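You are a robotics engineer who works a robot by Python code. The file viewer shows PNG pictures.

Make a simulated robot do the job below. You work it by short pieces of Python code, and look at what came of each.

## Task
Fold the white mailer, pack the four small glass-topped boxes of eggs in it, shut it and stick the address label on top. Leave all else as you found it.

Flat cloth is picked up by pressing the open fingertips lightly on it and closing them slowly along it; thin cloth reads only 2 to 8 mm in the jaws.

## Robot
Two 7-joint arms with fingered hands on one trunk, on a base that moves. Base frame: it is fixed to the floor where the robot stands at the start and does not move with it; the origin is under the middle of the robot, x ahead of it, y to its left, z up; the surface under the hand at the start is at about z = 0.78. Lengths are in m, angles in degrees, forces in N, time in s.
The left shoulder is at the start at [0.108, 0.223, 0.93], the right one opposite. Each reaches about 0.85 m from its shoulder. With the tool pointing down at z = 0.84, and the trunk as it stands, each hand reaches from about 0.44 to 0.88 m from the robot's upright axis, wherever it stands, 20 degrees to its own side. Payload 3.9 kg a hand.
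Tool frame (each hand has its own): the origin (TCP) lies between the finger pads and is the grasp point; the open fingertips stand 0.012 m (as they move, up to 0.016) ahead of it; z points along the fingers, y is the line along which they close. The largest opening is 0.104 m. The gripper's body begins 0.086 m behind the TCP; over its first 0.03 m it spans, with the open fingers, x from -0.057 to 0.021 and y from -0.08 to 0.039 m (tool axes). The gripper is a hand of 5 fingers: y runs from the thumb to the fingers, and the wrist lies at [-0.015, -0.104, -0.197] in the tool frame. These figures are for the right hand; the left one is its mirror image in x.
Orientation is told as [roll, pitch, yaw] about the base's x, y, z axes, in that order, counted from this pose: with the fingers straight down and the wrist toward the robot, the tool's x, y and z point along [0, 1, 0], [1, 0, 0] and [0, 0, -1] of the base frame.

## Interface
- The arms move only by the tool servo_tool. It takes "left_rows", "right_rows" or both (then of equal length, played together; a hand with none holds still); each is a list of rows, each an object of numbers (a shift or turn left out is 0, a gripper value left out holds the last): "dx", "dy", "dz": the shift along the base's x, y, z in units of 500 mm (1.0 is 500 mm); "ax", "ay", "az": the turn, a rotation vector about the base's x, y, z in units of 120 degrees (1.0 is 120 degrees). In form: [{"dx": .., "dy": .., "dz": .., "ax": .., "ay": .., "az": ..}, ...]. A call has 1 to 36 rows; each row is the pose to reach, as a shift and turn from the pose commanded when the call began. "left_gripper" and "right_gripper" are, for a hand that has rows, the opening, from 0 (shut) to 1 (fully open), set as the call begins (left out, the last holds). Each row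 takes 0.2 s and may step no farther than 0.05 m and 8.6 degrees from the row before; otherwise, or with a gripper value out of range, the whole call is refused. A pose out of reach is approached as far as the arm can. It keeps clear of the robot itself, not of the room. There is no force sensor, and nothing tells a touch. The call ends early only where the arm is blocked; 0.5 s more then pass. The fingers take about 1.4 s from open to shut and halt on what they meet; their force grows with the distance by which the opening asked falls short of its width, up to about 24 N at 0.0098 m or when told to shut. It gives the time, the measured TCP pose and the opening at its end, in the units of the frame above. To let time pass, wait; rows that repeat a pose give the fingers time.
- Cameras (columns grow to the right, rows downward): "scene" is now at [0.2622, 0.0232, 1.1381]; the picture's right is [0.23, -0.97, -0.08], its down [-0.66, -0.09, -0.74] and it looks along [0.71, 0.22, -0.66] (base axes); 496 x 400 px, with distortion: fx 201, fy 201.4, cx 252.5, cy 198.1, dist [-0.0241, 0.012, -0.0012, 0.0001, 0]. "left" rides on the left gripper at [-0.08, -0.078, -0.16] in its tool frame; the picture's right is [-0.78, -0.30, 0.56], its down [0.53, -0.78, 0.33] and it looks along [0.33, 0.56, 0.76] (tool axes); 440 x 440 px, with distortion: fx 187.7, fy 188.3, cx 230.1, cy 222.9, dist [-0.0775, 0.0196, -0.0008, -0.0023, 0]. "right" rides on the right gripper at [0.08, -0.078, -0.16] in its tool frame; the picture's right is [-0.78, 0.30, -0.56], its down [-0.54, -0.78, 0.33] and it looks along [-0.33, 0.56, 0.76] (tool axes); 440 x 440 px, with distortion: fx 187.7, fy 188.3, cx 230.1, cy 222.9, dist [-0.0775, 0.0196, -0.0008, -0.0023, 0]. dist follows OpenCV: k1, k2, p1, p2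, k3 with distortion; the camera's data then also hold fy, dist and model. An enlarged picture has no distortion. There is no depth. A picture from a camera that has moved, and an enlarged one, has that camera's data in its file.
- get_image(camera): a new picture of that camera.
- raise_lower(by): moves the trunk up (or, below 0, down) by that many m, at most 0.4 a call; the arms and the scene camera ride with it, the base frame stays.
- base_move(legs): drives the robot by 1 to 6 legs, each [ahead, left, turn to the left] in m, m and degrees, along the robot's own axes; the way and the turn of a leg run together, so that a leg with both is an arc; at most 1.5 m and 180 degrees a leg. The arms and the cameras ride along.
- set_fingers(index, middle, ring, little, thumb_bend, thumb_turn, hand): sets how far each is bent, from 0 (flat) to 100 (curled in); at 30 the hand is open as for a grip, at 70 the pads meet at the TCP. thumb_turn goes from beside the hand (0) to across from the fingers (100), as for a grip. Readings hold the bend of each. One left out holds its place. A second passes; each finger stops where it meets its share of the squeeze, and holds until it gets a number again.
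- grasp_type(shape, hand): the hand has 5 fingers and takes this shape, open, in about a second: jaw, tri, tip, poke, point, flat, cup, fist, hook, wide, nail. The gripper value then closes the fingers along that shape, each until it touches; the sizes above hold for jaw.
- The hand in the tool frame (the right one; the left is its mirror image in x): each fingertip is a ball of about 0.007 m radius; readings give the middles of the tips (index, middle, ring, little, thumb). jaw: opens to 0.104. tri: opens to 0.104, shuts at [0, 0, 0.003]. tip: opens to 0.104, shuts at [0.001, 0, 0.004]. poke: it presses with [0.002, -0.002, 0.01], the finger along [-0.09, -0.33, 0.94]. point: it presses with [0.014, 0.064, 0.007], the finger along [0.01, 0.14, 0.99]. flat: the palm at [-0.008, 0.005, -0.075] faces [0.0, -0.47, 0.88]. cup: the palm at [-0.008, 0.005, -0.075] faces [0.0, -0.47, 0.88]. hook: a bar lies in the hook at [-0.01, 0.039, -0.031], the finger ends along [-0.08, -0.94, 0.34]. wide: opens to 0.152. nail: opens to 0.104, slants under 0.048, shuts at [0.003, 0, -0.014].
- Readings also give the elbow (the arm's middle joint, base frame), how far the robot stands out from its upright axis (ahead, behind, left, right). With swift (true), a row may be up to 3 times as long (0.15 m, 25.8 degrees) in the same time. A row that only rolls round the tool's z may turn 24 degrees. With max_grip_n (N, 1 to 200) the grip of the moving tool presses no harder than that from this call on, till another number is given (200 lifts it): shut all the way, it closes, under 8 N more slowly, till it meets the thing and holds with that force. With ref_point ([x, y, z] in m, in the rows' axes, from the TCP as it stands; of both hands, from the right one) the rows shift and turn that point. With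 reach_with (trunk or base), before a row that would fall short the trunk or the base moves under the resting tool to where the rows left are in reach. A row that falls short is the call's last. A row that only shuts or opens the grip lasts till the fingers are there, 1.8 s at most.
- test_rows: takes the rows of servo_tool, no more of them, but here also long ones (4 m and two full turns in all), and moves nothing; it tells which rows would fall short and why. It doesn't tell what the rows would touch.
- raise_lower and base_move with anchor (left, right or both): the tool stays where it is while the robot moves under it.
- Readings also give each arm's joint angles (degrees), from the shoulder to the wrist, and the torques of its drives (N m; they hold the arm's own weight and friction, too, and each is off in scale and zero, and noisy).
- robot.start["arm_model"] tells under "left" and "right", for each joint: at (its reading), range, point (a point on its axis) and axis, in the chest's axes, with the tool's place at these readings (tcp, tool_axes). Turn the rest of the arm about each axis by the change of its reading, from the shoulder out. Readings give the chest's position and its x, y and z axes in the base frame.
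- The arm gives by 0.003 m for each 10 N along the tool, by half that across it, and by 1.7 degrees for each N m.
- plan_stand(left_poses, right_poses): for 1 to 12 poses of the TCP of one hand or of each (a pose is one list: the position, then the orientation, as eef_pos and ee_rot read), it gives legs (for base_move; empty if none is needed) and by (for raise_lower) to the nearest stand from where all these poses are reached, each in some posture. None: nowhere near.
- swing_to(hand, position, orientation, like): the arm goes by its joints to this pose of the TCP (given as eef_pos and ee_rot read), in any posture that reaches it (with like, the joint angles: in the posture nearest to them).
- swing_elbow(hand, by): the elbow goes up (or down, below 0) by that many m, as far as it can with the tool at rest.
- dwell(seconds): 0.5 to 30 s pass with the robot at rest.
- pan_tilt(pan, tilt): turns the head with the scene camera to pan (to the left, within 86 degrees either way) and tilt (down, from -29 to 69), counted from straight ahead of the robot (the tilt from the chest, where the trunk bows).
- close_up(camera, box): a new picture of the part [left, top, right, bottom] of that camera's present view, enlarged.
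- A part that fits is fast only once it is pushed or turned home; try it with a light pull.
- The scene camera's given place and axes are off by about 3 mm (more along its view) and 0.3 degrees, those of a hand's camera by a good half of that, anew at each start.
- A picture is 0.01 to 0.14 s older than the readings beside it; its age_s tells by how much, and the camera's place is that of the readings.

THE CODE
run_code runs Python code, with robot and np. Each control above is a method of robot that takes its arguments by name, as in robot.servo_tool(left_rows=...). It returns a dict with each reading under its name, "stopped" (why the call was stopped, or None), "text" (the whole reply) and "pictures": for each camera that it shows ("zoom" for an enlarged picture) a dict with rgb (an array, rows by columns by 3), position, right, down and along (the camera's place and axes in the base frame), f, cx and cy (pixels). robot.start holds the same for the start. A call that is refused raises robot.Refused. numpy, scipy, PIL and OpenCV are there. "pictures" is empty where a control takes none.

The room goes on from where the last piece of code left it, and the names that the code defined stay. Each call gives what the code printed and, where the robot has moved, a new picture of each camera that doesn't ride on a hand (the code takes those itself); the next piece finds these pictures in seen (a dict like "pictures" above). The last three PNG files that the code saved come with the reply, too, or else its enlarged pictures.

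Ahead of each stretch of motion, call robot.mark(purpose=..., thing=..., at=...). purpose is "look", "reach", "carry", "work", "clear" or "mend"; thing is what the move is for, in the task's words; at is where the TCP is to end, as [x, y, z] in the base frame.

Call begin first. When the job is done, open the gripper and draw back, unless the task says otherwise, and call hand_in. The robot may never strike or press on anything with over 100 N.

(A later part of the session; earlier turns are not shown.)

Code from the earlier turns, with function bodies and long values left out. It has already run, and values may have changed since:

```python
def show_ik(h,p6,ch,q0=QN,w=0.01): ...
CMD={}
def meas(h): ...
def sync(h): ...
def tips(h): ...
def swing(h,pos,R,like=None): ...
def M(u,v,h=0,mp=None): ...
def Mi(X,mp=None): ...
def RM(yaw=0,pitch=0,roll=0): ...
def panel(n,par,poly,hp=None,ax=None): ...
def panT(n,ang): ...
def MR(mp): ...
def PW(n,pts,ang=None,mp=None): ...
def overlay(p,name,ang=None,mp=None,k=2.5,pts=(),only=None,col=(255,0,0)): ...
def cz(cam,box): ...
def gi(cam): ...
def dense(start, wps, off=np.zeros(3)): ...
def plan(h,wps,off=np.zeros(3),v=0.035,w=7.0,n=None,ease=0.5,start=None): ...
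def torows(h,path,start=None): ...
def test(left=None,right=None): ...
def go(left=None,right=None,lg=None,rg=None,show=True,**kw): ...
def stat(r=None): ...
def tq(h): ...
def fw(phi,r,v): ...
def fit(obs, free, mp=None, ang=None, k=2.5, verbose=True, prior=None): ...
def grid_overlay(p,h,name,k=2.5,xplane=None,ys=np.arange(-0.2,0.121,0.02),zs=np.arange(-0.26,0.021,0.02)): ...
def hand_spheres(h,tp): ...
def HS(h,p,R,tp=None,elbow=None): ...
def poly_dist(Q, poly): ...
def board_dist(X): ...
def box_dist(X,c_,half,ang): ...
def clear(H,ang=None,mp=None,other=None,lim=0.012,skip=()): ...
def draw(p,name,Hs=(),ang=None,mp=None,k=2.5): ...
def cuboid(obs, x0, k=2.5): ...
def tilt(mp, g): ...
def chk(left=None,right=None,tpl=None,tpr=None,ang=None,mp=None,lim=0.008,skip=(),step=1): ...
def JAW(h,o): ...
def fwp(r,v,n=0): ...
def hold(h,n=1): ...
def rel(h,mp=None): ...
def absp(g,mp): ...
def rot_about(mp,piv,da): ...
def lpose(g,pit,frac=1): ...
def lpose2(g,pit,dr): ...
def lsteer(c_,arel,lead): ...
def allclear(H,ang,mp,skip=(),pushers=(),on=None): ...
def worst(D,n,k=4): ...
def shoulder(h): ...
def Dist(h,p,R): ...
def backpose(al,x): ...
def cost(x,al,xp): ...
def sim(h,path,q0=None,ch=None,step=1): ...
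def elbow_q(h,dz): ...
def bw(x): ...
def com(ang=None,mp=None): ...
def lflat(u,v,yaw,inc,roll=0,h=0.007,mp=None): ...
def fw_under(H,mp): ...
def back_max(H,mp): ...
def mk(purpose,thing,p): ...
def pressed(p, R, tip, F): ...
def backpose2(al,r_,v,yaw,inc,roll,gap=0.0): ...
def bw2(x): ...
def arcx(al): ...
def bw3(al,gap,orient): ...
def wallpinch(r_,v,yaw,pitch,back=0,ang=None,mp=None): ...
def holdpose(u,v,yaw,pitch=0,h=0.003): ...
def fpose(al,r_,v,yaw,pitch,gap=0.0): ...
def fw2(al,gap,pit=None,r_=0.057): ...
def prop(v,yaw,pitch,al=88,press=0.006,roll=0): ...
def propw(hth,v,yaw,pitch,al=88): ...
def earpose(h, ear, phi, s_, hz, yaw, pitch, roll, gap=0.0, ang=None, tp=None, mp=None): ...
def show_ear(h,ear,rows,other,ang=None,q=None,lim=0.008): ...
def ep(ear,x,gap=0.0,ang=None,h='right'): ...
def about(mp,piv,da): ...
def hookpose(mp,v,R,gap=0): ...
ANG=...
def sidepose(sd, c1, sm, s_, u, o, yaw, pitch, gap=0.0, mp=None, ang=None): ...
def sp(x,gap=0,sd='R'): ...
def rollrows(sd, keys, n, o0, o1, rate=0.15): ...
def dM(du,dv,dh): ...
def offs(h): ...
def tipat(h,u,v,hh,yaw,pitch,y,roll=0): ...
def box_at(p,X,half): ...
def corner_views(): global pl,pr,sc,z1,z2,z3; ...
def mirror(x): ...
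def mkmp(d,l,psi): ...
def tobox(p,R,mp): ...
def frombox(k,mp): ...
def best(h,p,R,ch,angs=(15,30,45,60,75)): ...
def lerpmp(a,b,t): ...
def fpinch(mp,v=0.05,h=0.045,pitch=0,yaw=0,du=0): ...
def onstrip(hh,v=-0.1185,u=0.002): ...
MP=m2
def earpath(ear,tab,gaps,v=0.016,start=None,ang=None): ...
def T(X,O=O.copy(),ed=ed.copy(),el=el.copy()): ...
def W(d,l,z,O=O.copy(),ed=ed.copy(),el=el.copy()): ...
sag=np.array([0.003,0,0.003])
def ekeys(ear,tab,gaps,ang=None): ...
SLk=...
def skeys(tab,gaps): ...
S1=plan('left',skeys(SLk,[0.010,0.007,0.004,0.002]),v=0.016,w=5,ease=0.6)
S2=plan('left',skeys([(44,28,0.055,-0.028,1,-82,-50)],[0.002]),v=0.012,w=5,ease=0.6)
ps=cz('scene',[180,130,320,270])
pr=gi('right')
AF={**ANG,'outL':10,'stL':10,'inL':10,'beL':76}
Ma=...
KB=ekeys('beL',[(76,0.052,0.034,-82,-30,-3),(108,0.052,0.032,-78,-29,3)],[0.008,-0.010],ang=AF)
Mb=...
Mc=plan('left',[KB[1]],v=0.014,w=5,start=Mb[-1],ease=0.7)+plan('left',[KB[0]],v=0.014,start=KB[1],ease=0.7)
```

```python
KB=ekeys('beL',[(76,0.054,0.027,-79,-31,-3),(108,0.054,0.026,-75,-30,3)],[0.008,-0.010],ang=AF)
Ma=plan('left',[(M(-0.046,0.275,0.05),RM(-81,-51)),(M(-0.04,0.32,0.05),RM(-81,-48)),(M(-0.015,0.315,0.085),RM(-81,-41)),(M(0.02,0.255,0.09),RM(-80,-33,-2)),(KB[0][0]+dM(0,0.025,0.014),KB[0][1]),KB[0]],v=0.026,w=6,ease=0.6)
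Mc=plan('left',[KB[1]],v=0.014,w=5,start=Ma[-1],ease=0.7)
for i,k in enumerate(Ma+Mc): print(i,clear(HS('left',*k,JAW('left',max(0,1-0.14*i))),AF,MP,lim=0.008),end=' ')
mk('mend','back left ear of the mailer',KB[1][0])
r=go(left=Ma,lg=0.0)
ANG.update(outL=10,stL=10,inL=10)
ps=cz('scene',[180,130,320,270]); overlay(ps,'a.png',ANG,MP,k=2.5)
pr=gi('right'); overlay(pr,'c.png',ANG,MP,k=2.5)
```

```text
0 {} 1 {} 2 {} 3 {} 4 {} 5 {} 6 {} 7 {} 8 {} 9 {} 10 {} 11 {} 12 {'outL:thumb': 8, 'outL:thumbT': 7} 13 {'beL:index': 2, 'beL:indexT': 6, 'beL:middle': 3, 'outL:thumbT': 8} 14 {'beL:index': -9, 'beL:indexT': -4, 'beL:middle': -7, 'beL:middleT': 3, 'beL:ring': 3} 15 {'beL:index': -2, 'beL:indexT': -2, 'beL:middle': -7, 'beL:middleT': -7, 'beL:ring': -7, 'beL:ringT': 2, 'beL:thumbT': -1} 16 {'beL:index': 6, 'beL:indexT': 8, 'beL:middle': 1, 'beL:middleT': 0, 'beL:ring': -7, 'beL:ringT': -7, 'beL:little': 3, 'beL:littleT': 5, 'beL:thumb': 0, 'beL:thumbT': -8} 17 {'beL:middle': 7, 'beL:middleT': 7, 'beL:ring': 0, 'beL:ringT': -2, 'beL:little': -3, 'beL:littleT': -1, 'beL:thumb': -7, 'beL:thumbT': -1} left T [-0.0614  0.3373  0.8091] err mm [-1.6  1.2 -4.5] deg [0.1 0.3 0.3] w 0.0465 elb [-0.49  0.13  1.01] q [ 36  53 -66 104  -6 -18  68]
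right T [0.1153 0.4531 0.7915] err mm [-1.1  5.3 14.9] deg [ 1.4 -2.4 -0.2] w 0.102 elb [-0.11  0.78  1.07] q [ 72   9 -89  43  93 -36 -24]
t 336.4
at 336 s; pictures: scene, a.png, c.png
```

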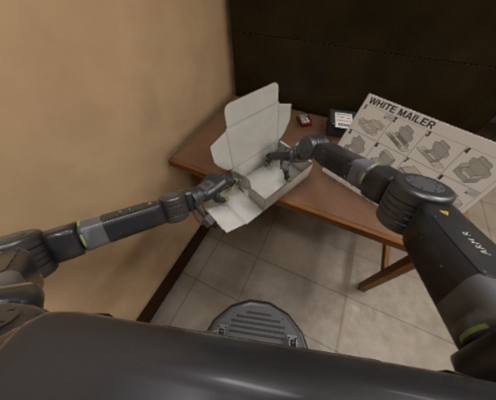

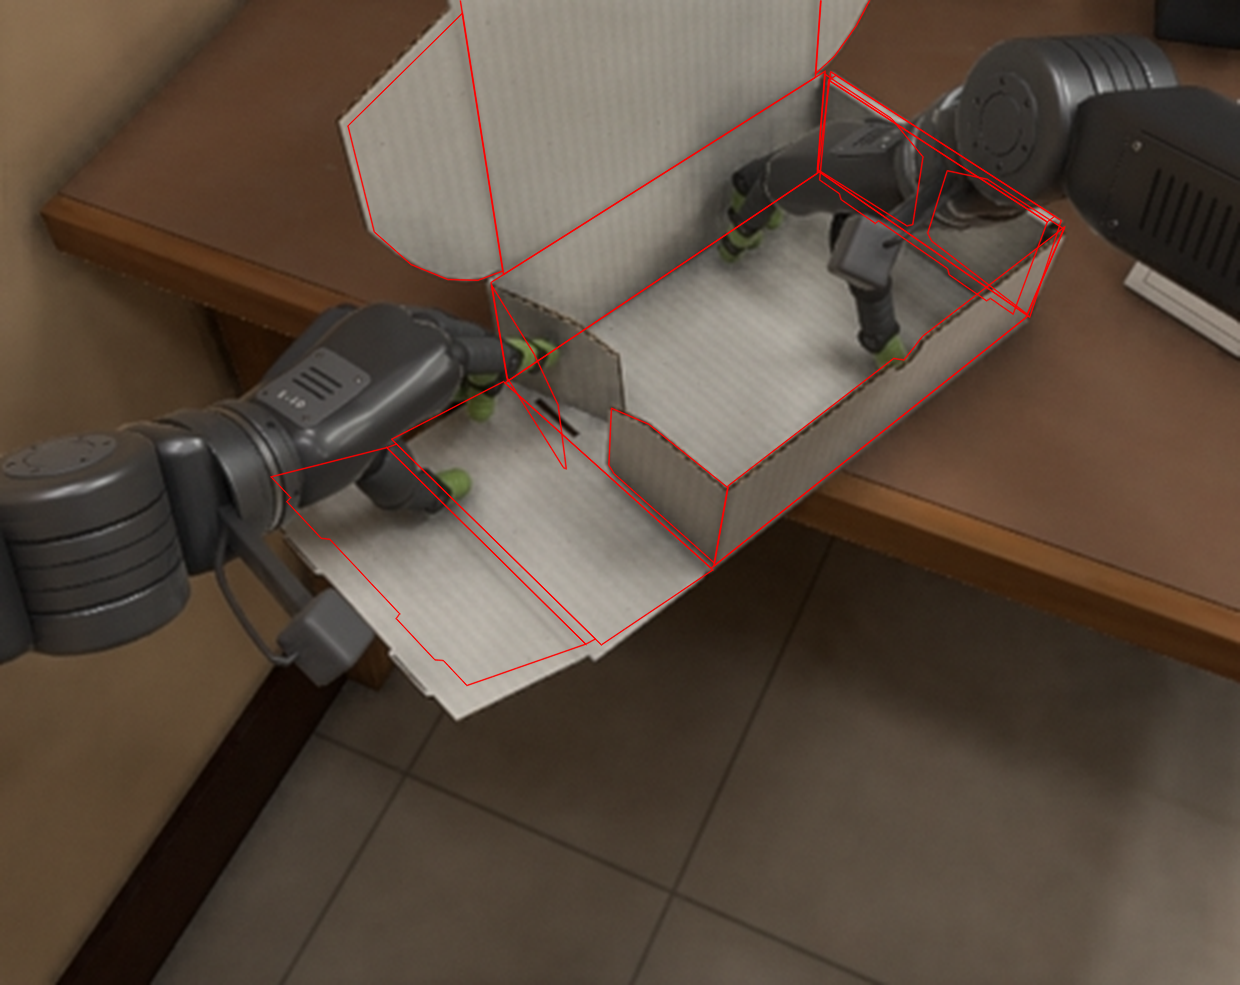

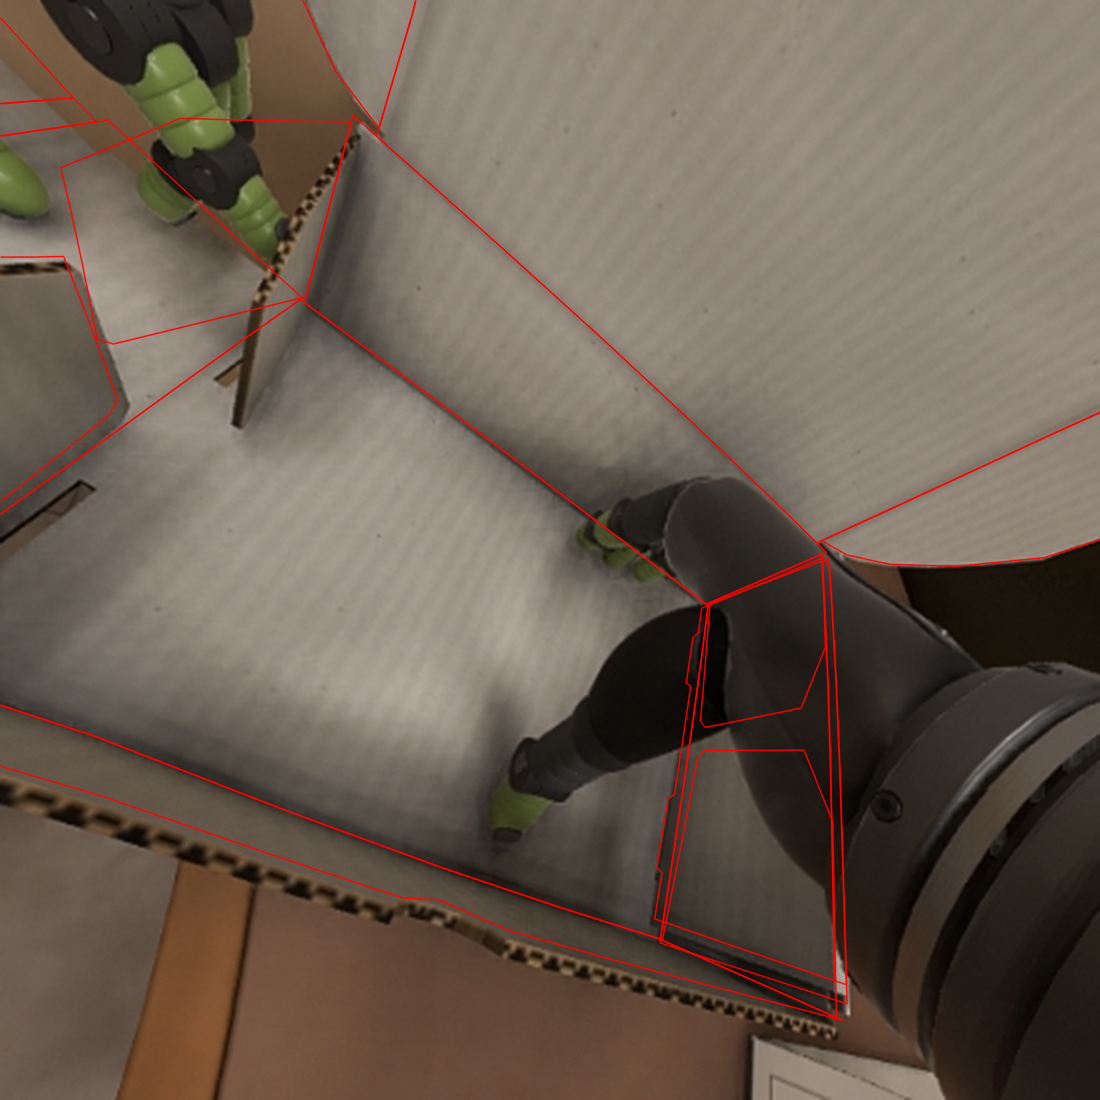

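```python
print(Mi(tips('left')).round(4))
ANG.update(outL=0,stL=7,inL=6,beL=94)
pc,Rc=CMD['left']
Ma=[(pc+dM(0,0.004,0.001),Rc),(pc+dM(0,0.012,0.004),Rc),(pc+dM(-0.002,0.025,0.012),Rc)]
Mb=plan('left',[(M(0.005,0.255,0.075),RM(-79,-37,-1)),(M(-0.03,0.315,0.06),RM(-78,-46))],v=0.035,w=7,start=Ma[-1],ease=0.8)
ent=sidepose('L',0,13,0.057,-0.034,1,-78,-58,gap=0.020)[:2]; ent=(ent[0]+sag,ent[1])
Mc=plan('left',[(M(-0.05,0.337,0.015),RM(-78,-52)),(M(-0.055,0.337,-0.045),RM(-78,-57)),(ent[0]+dM(0,0.02,-0.004),ent[1]),ent],v=0.026,w=6,start=Mb[-1],ease=0.8)
for i,k in enumerate(Ma+Mb): print(i,clear(HS('left',*k),ANG,MP,lim=0.008,skip=('beL',)),end=' ')
for i,k in enumerate(Mc): print(i,clear(HS('left',*k,JAW('left',min(1,0.3+0.15*(i+0.5)))),ANG,MP,lim=0.008),end=' ')
mk('reach','left side wall of the mailer',ent[0])
r=go(left=Ma+Mb,show=False)
r=go(left=Mc,lg=1.0)
print(Mi(tips('left')).round(4))
ps=cz('scene',[180,130,320,270]); overlay(ps,'a.png',ANG,MP,k=2.5)
pr=gi('right'); overlay(pr,'c.png',ANG,MP,k=2.5)
```

```text
[[0.0435 0.1213 0.0502]
 [0.0538 0.1595 0.0278]
 [0.0691 0.1618 0.0322]
 [0.0849 0.1707 0.0411]
 [0.0363 0.191  0.009 ]]
0 {'outL:thumbT': 6} 1 {} 2 {} 3 {} 4 {} 5 {} 6 {} 7 {} 8 {} 0 {} 1 {} 2 {} 3 {} 4 {} 5 {} 6 {} 7 {'inL:middle': 5} left T [-0.2186  0.3696  0.7187] err mm [-3.1  1.8 -4.3] deg [-0.1  0.4  0.3] w 0.0978 elb [-0.68  0.39  0.88] q [-25  11  -1  92 -34  40  39]
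right T [0.1153 0.4526 0.791 ] err mm [-0.9  5.8 14.4] deg [ 1.4 -2.4 -0.1] w 0.1018 elb [-0.11  0.78  1.07] q [ 72   9 -89  42  93 -36 -24]
t 341.3 
[[-0.0489  0.2673 -0.0168]
 [-0.032   0.2703 -0.0169]
 [-0.0162  0.277  -0.0151]
 [-0.0067  0.2964 -0.0085]
 [-0.0577  0.3323 -0.1159]]
at 342 s; pictures: scene, a.png, c.png
```

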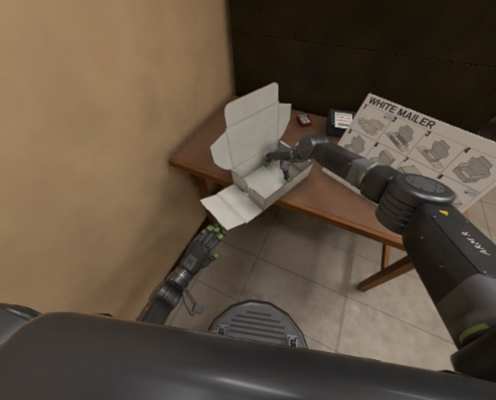

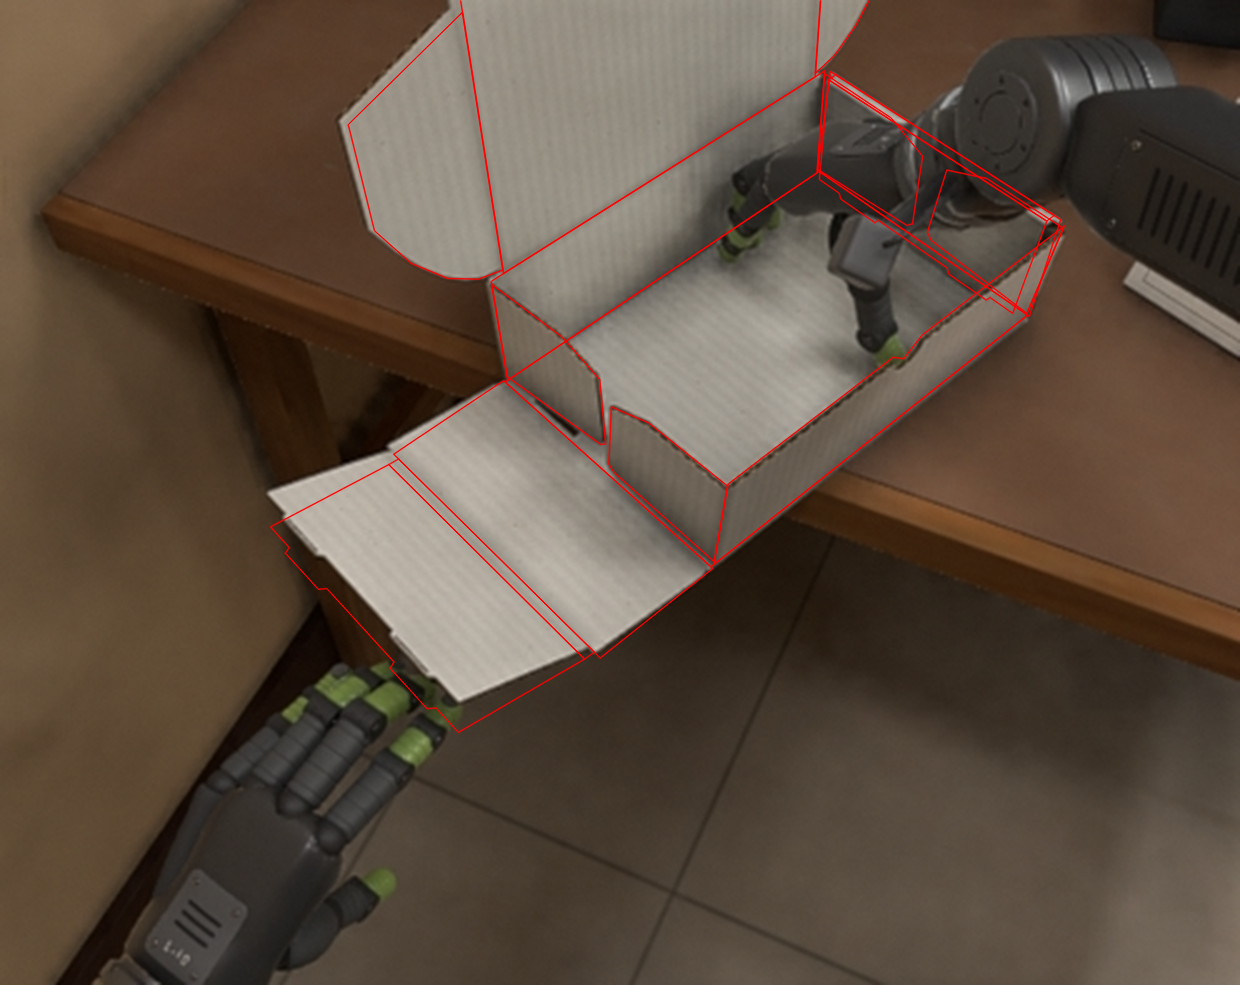

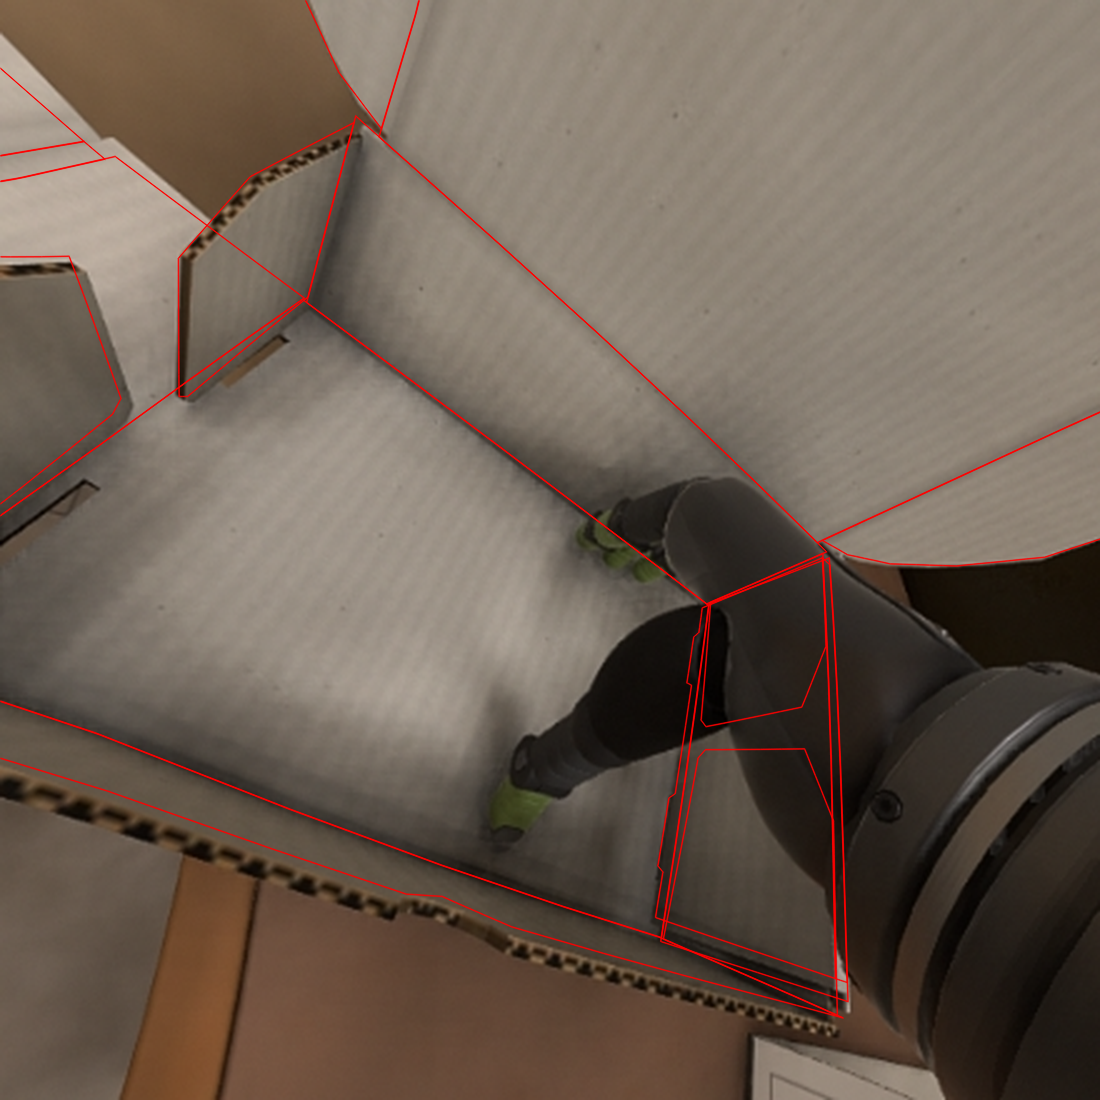

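```python
SLk=[(8,22,0.056,-0.033,1,-78,-57),(25,28,0.055,-0.031,1,-80,-54),(45,36,0.054,-0.028,1,-82,-49),(65,42,0.053,-0.024,1,-85,-43),(82,46,0.052,-0.02,1,-87,-38)]
S1=plan('left',skeys(SLk,[0.008,0.004,0.002,0.001,0]),v=0.02,w=5,ease=0.6)
SLk2=[(88,65,0.048,-0.018,0.55,-89,-32),(88,85,0.044,-0.018,0.55,-90,-27),(86,100,0.041,-0.018,0.55,-90,-23)]
S2=plan('left',skeys(SLk2,[0,0,0]),v=0.015,w=5,ease=0.6,start=S1[-1])
print(len(S1),len(S2)); print(robot.test_rows(left_rows=torows('left',S1+S2))['text'][:200])
chk(S1,None,tpl=JAW('left',1),lim=0.012,skip=('inL','outL','stL')); sim('left',S1+S2,step=3)
mk('work','left side wall of the mailer',S1[-1][0])
r=go(left=S1)
ANG.update(outL=82,stL=24,inL=22)
print(Mi(tips('left')).round(4))
ps=cz('scene',[190,120,330,260]); overlay(ps,'a.png',ANG,MP,k=2.5)
pr=gi('right'); overlay(pr,'c.png',ANG,MP,k=2.5)
```

```text
13 6
every row is in reach
left fingertips at the last pose, as now bent (base frame): [[0.393, 0.183, 0.877], [0.404, 0.196, 0.876], [0.413, 0.21, 0.88], [0.415, 0.228, 0.896], [0.311, 0.258, 0.833]]
end q {'left': array([ 29.,  49., -56., 117.,  -1., -23.,  53.]), 'right': array([ 71.,   4., -86.,  31.,  97., -40., -33.])}
0 [-25.  12.  -2.  95. -34.  37.  41.] [-0.69  0.38  0.89] 
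3 [-26.  20.  -6. 109. -36.  22.  49.] [-0.7   0.34  0.9 ] 
6 [-18.  35. -18. 119. -34.   2.  58.] [-0.67  0.26  0.92] 
9 [  6.  49. -38. 121. -19. -16.  59.] [-0.59  0.17  0.96] 
12 [ 29.  49. -56. 117.  -1. -23.  53.] [-0.51  0.15  0.99] 
15 [ 43.  47. -66. 111.  12. -27.  48.] [-0.46  0.15  1.01] 
18 [ 54.  45. -76. 107.  27. -32.  41.] [-0.42  0.15  1.04] 
min elbow l 0.146
left T [-0.0799  0.408   0.8758] err mm [-2.4  2.  -5.1] deg [0.2 0.2 0.3] w 0.0974 elb [-0.51  0.14  0.99] q [ 28  50 -56 118  -3 -24  54]
right T [0.1166 0.4521 0.7921] err mm [ 0.5  5.9 15.5] deg [ 1.4 -2.4 -0.1] w 0.1014 elb [-0.11  0.78  1.07] q [ 72   9 -89  43  93 -36 -24]
t 347.3 
[[-0.0341  0.1106  0.1251]
 [-0.0175  0.1108  0.1255]
 [-0.0008  0.1141  0.1283]
 [ 0.0131  0.1287  0.1423]
 [-0.0346  0.2059  0.0549]]
at 348 s; pictures: scene, a.png, c.png
```

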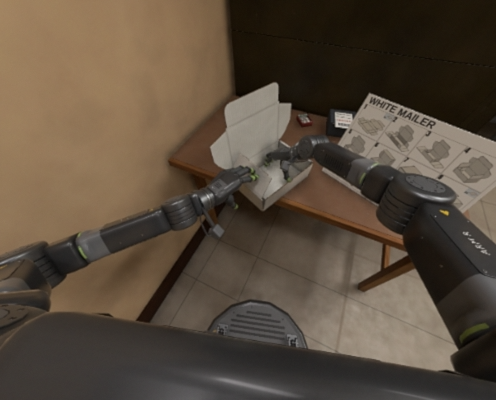

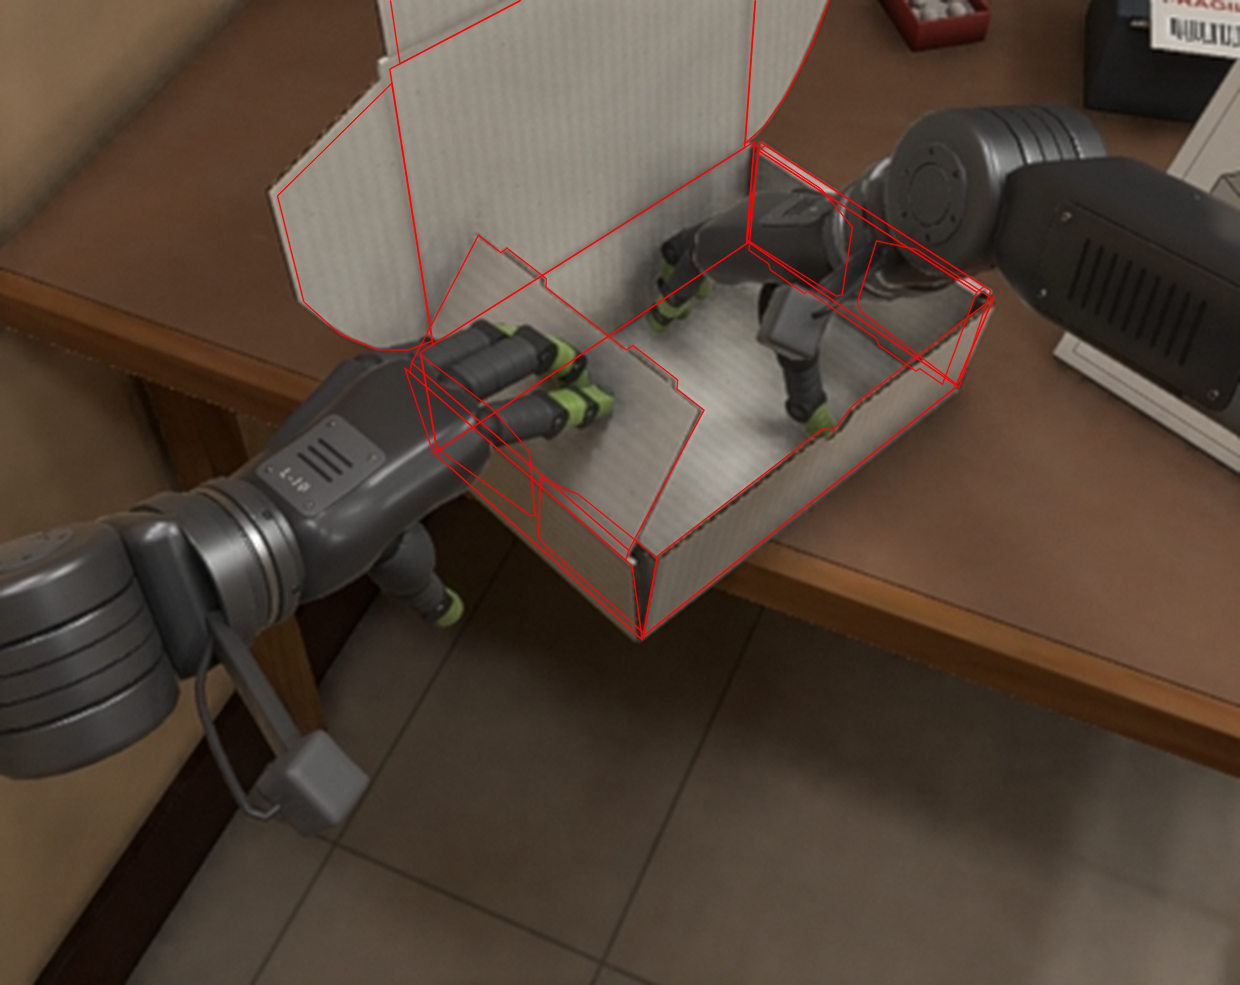

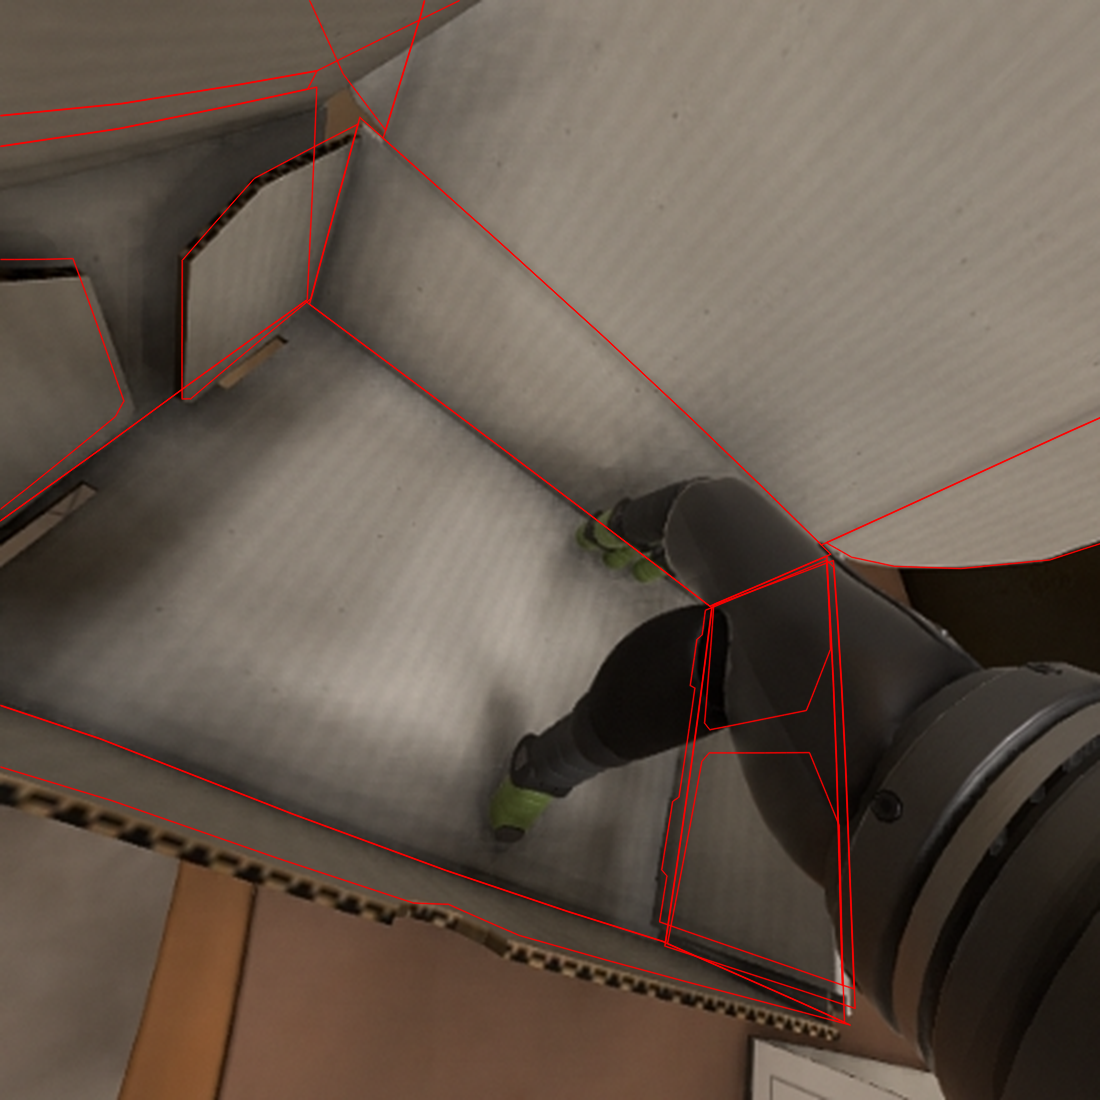

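```python
SLk2=[(86,65,0.048,-0.016,1,-89,-32),(86,85,0.046,-0.015,1,-90,-27),(86,105,0.044,-0.014,1,-90,-21),(86,125,0.043,-0.014,1,-90,-15)]
S2=plan('left',skeys(SLk2,[0,0,0,0]),v=0.013,w=5,ease=0.6)
print(len(S2)); chk(S2,None,tpl=JAW('left',1),ang={**ANG,'outL':86},lim=0.015,skip=('inL','stL'))
mk('work','left inner wall of the mailer',S2[-1][0])
r=go(left=S2)
ANG.update(outL=86,stL=65,inL=60)
print(Mi(tips('left')).round(4))
ps=cz('scene',[215,140,305,230]); overlay(ps,'a.png',ANG,MP,k=2.5,only=['outL','inL','stL','front','back'])
pr=gi('right'); overlay(pr,'c.png',ANG,MP,k=2.5,only=['outL','inL','stL','front','back'])
```

```text
6
end q {'left': array([ 58.,  46., -80., 107.,  34., -37.,  38.]), 'right': array([ 71.,   5., -87.,  33.,  96., -40., -32.])}
left T [-0.0601  0.4087  0.8385] err mm [-2.3 -0.  -1. ] deg [ 0.1 -0.2  0.1] w 0.097 elb [-0.42  0.14  1.05] q [ 58  46 -80 109  33 -37  39]
right T [0.1164 0.4525 0.7921] err mm [ 0.1  5.6 15.5] deg [ 1.4 -2.4  0. ] w 0.1001 elb [-0.11  0.78  1.07] q [ 72   9 -89  43  93 -36 -24]
t 349.5 
[[-0.03    0.0845  0.0666]
 [-0.0132  0.0826  0.0668]
 [ 0.0037  0.0836  0.0703]
 [ 0.0183  0.091   0.0886]
 [-0.0248  0.1982  0.0385]]
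at 350 s; pictures: scene, a.png, c.png
```

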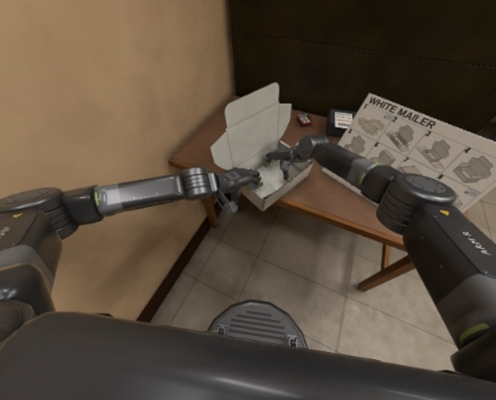

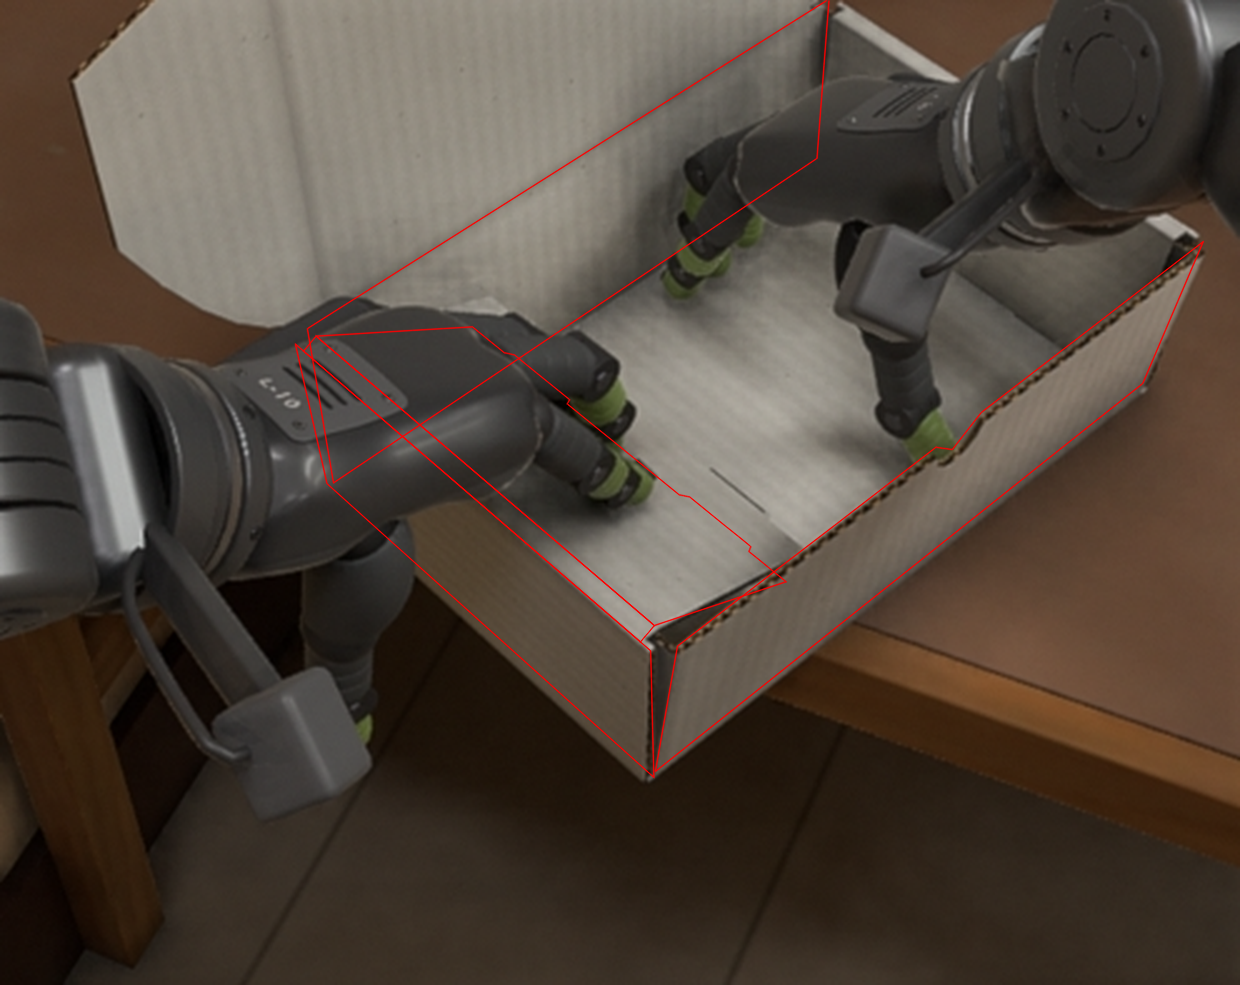

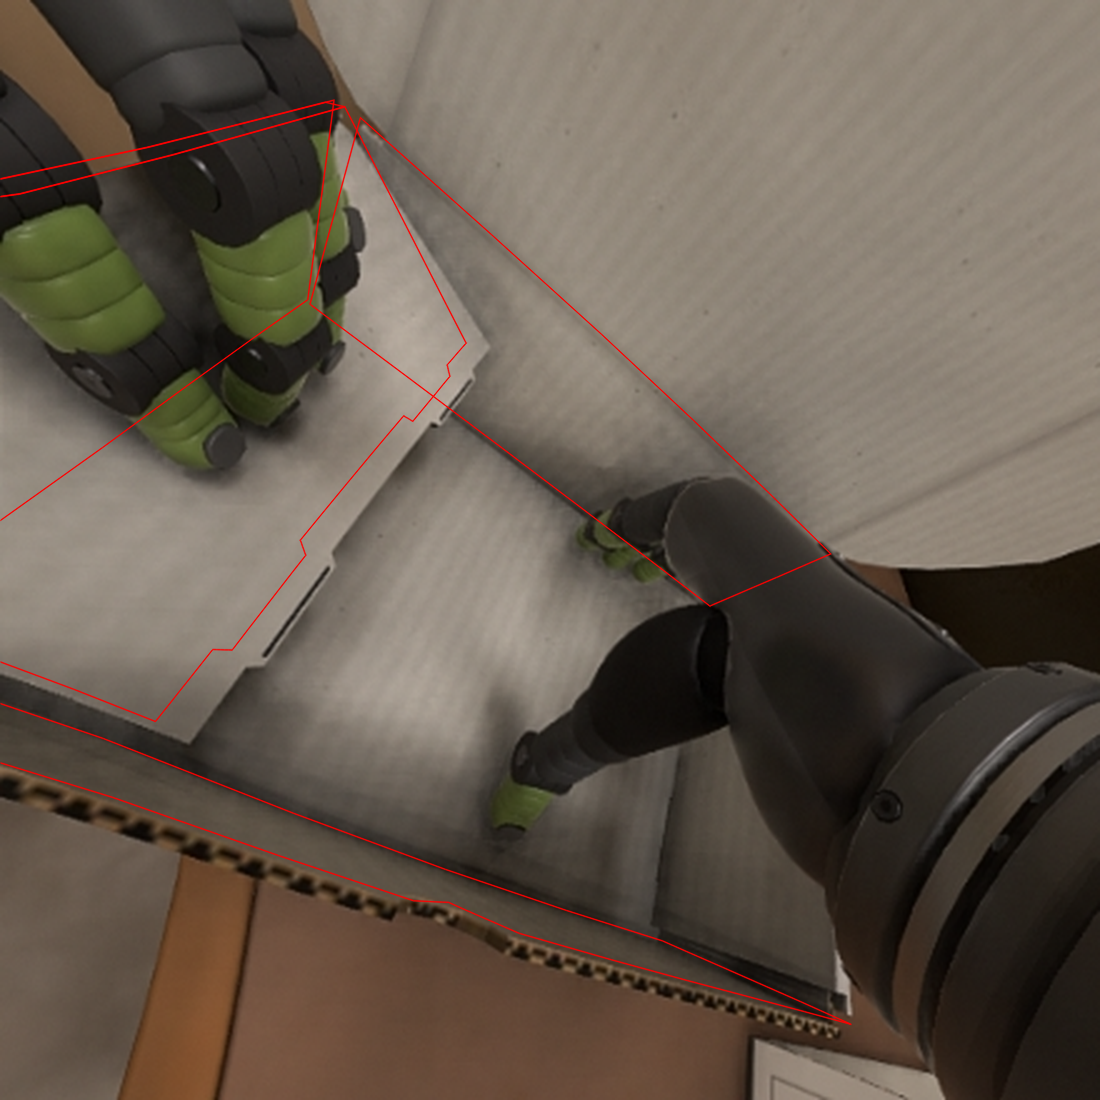

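```python
e,eR=offs('left')
t0=Mi(tips('left')[1]); rows=[]
n=7
for i in range(n):
    f=(i+1)/n; o=max(0.28,1-0.145*(i+1)); y=0.007+0.052*o+0.001
    v_=t0[1]+(0.098-t0[1])*f**1.3; h_=t0[2]+(0.043-t0[2])*f
    p_,R_=tipat('left',-0.014,v_,h_,-90,-15+8*f,y); rows.append((p_-e,R_))
print([Mi(k[0]).round(3) for k in rows[::2]])
chk(rows[-1:],None,tpl=JAW('left',0.28),ang={**ANG,'outL':87,'stL':80,'inL':75},lim=0.012)
r=go(left=rows,lg=0.28)
ANG.update(outL=87,stL=82,inL=73)
print(Mi(tips('left')).round(4))
ps=cz('scene',[215,140,305,230]); overlay(ps,'a.png',ANG,MP,k=2.5,only=['outL','inL','stL','front','back'])
pr=gi('right'); overlay(pr,'c.png',ANG,MP,k=2.5,only=['outL','inL','stL','front','back'])
```

```text
[array([-0.024,  0.134,  0.056]), array([-0.024,  0.123,  0.054]), array([-0.024,  0.114,  0.051]), array([-0.024,  0.119,  0.045])]
0 {'L': {'feL:thumbT': 4, 'outL:thumb': 10, 'outL:thumbT': 3, 'inL:index': 5, 'inL:indexT': -2, 'inL:middle': 8, 'inL:middleT': -2, 'inL:ring': 9, 'inL:ringT': 0, 'inL:little': 10, 'inL:littleT': 4}}
end q {'left': array([ 64.,  39., -83., 100.,  45., -43.,  32.]), 'right': array([ 71.,   5., -87.,  34.,  96., -40., -31.])}
left T [-0.0422  0.4156  0.8258] err mm [-2.1  1.3 -3. ] deg [0.1 0.1 0. ] w 0.0659 elb [-0.38  0.15  1.06] q [ 64  40 -84 101  44 -43  33]
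right T [0.1152 0.4538 0.7918] err mm [-1.4  4.7 15.2] deg [ 0.9 -1.9  0.1] w 0.0991 elb [-0.11  0.77  1.07] q [ 72   9 -89  42  93 -37 -24]
t 354.1 
[[-0.0296  0.0707  0.0444]
 [-0.0129  0.0683  0.0441]
 [ 0.0047  0.0718  0.0481]
 [ 0.0185  0.0709  0.0648]
 [-0.0229  0.1438  0.038 ]]
at 355 s; pictures: scene, a.png, c.png
```

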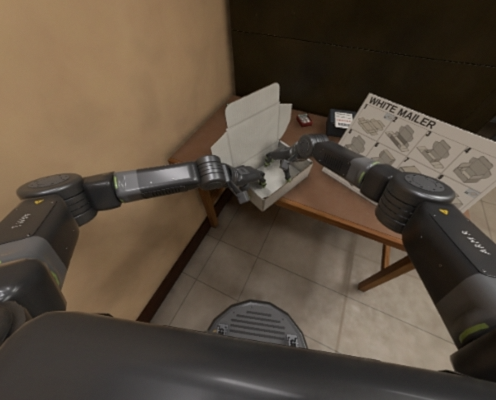

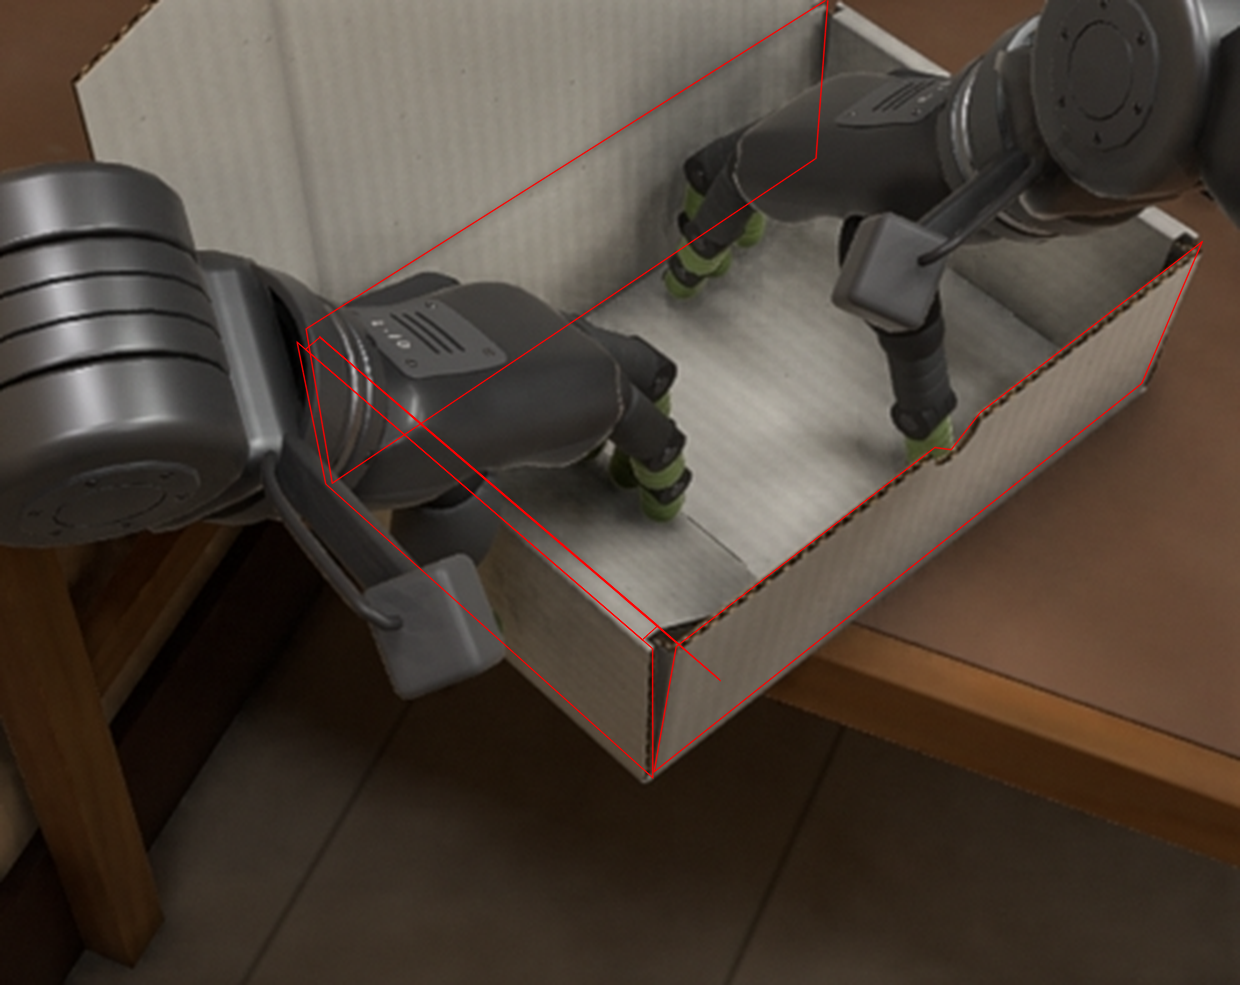

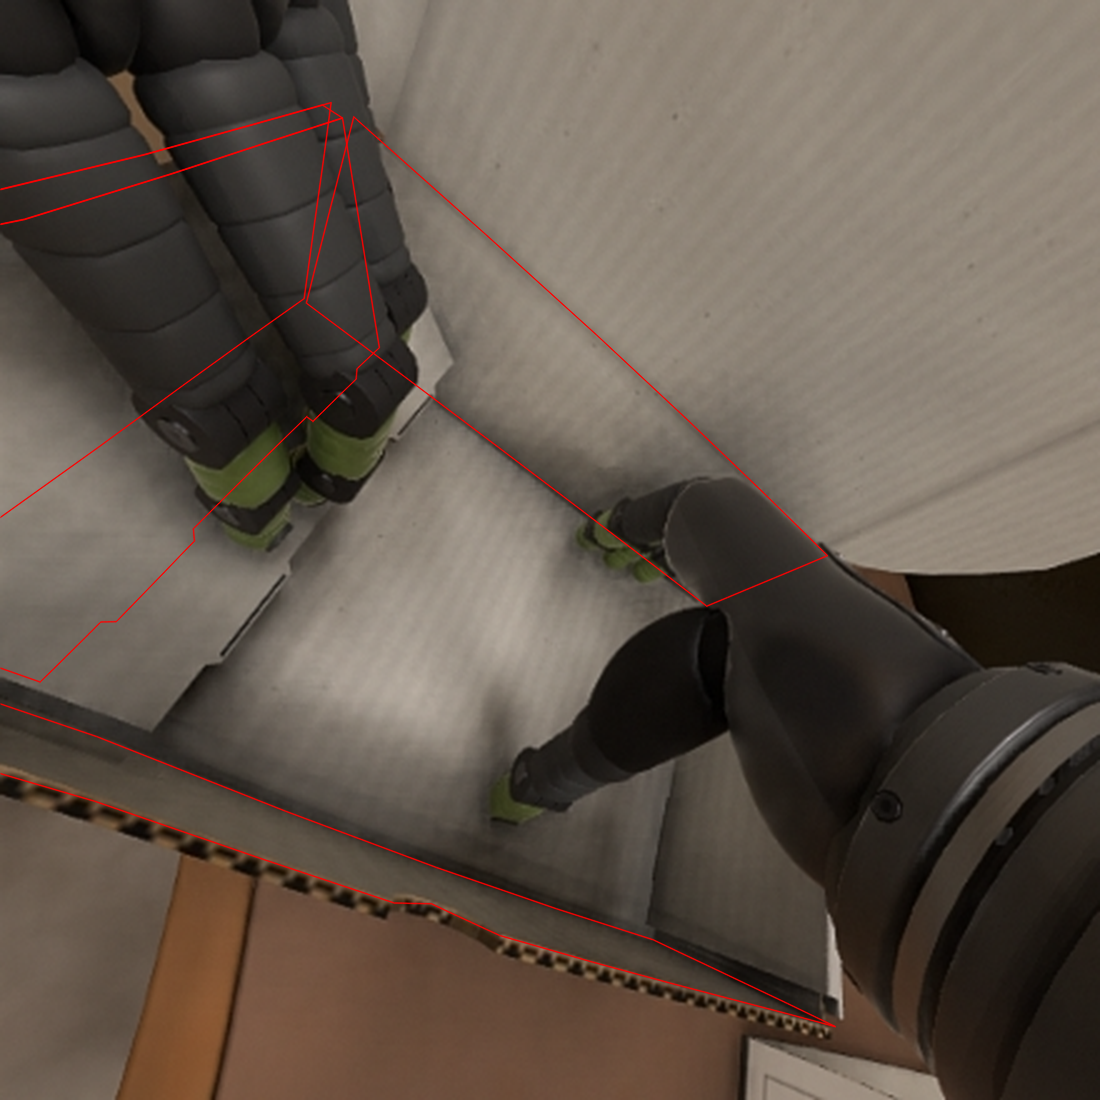

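```python
e,eR=offs('left'); print(Mi(meas('left')[0]))
rows=[(M(-0.024,0.1235,0.041)-e,RM(-90,-7))]*3+[(M(-0.024,0.1235,0.040)-e,RM(-90,pt_)) for pt_ in(-7,-8,-10,-13,-15,-16,-16)]
mk('work','left inner wall of the mailer, tabs into slots',rows[-1][0])
r=go(left=rows,lg=0.0)
ANG.update(outL=90,stL=90,inL=90)
print(Mi(tips('left')).round(4))
ps=cz('scene',[215,140,305,230]); overlay(ps,'a.png',ANG,MP,k=2.5,only=['outL','inL','stL','front','back'])
pr=gi('right'); overlay(pr,'c.png',ANG,MP,k=2.5,only=['outL','inL','stL','front','back'])
```

```text
[-0.0239  0.1216  0.0422]
left T [-0.0442  0.4159  0.8239] err mm [-2.5  0.5 -2.7] deg [0.  0.5 0.2] w 0.0605 elb [-0.41  0.15  1.04] q [ 56  43 -80 104  32 -35  38]
right T [0.1156 0.452  0.7912] err mm [-0.5  6.3 14.6] deg [ 1.  -2.   0.1] w 0.0999 elb [-0.11  0.77  1.07] q [ 72   9 -89  43  93 -37 -24]
t 357.7 
[[-0.0304  0.0775  0.0485]
 [-0.0135  0.075   0.0494]
 [ 0.0022  0.0809  0.0521]
 [ 0.0176  0.0845  0.0645]
 [-0.0246  0.1418  0.0339]]
at 358 s; pictures: scene, a.png, c.png
```

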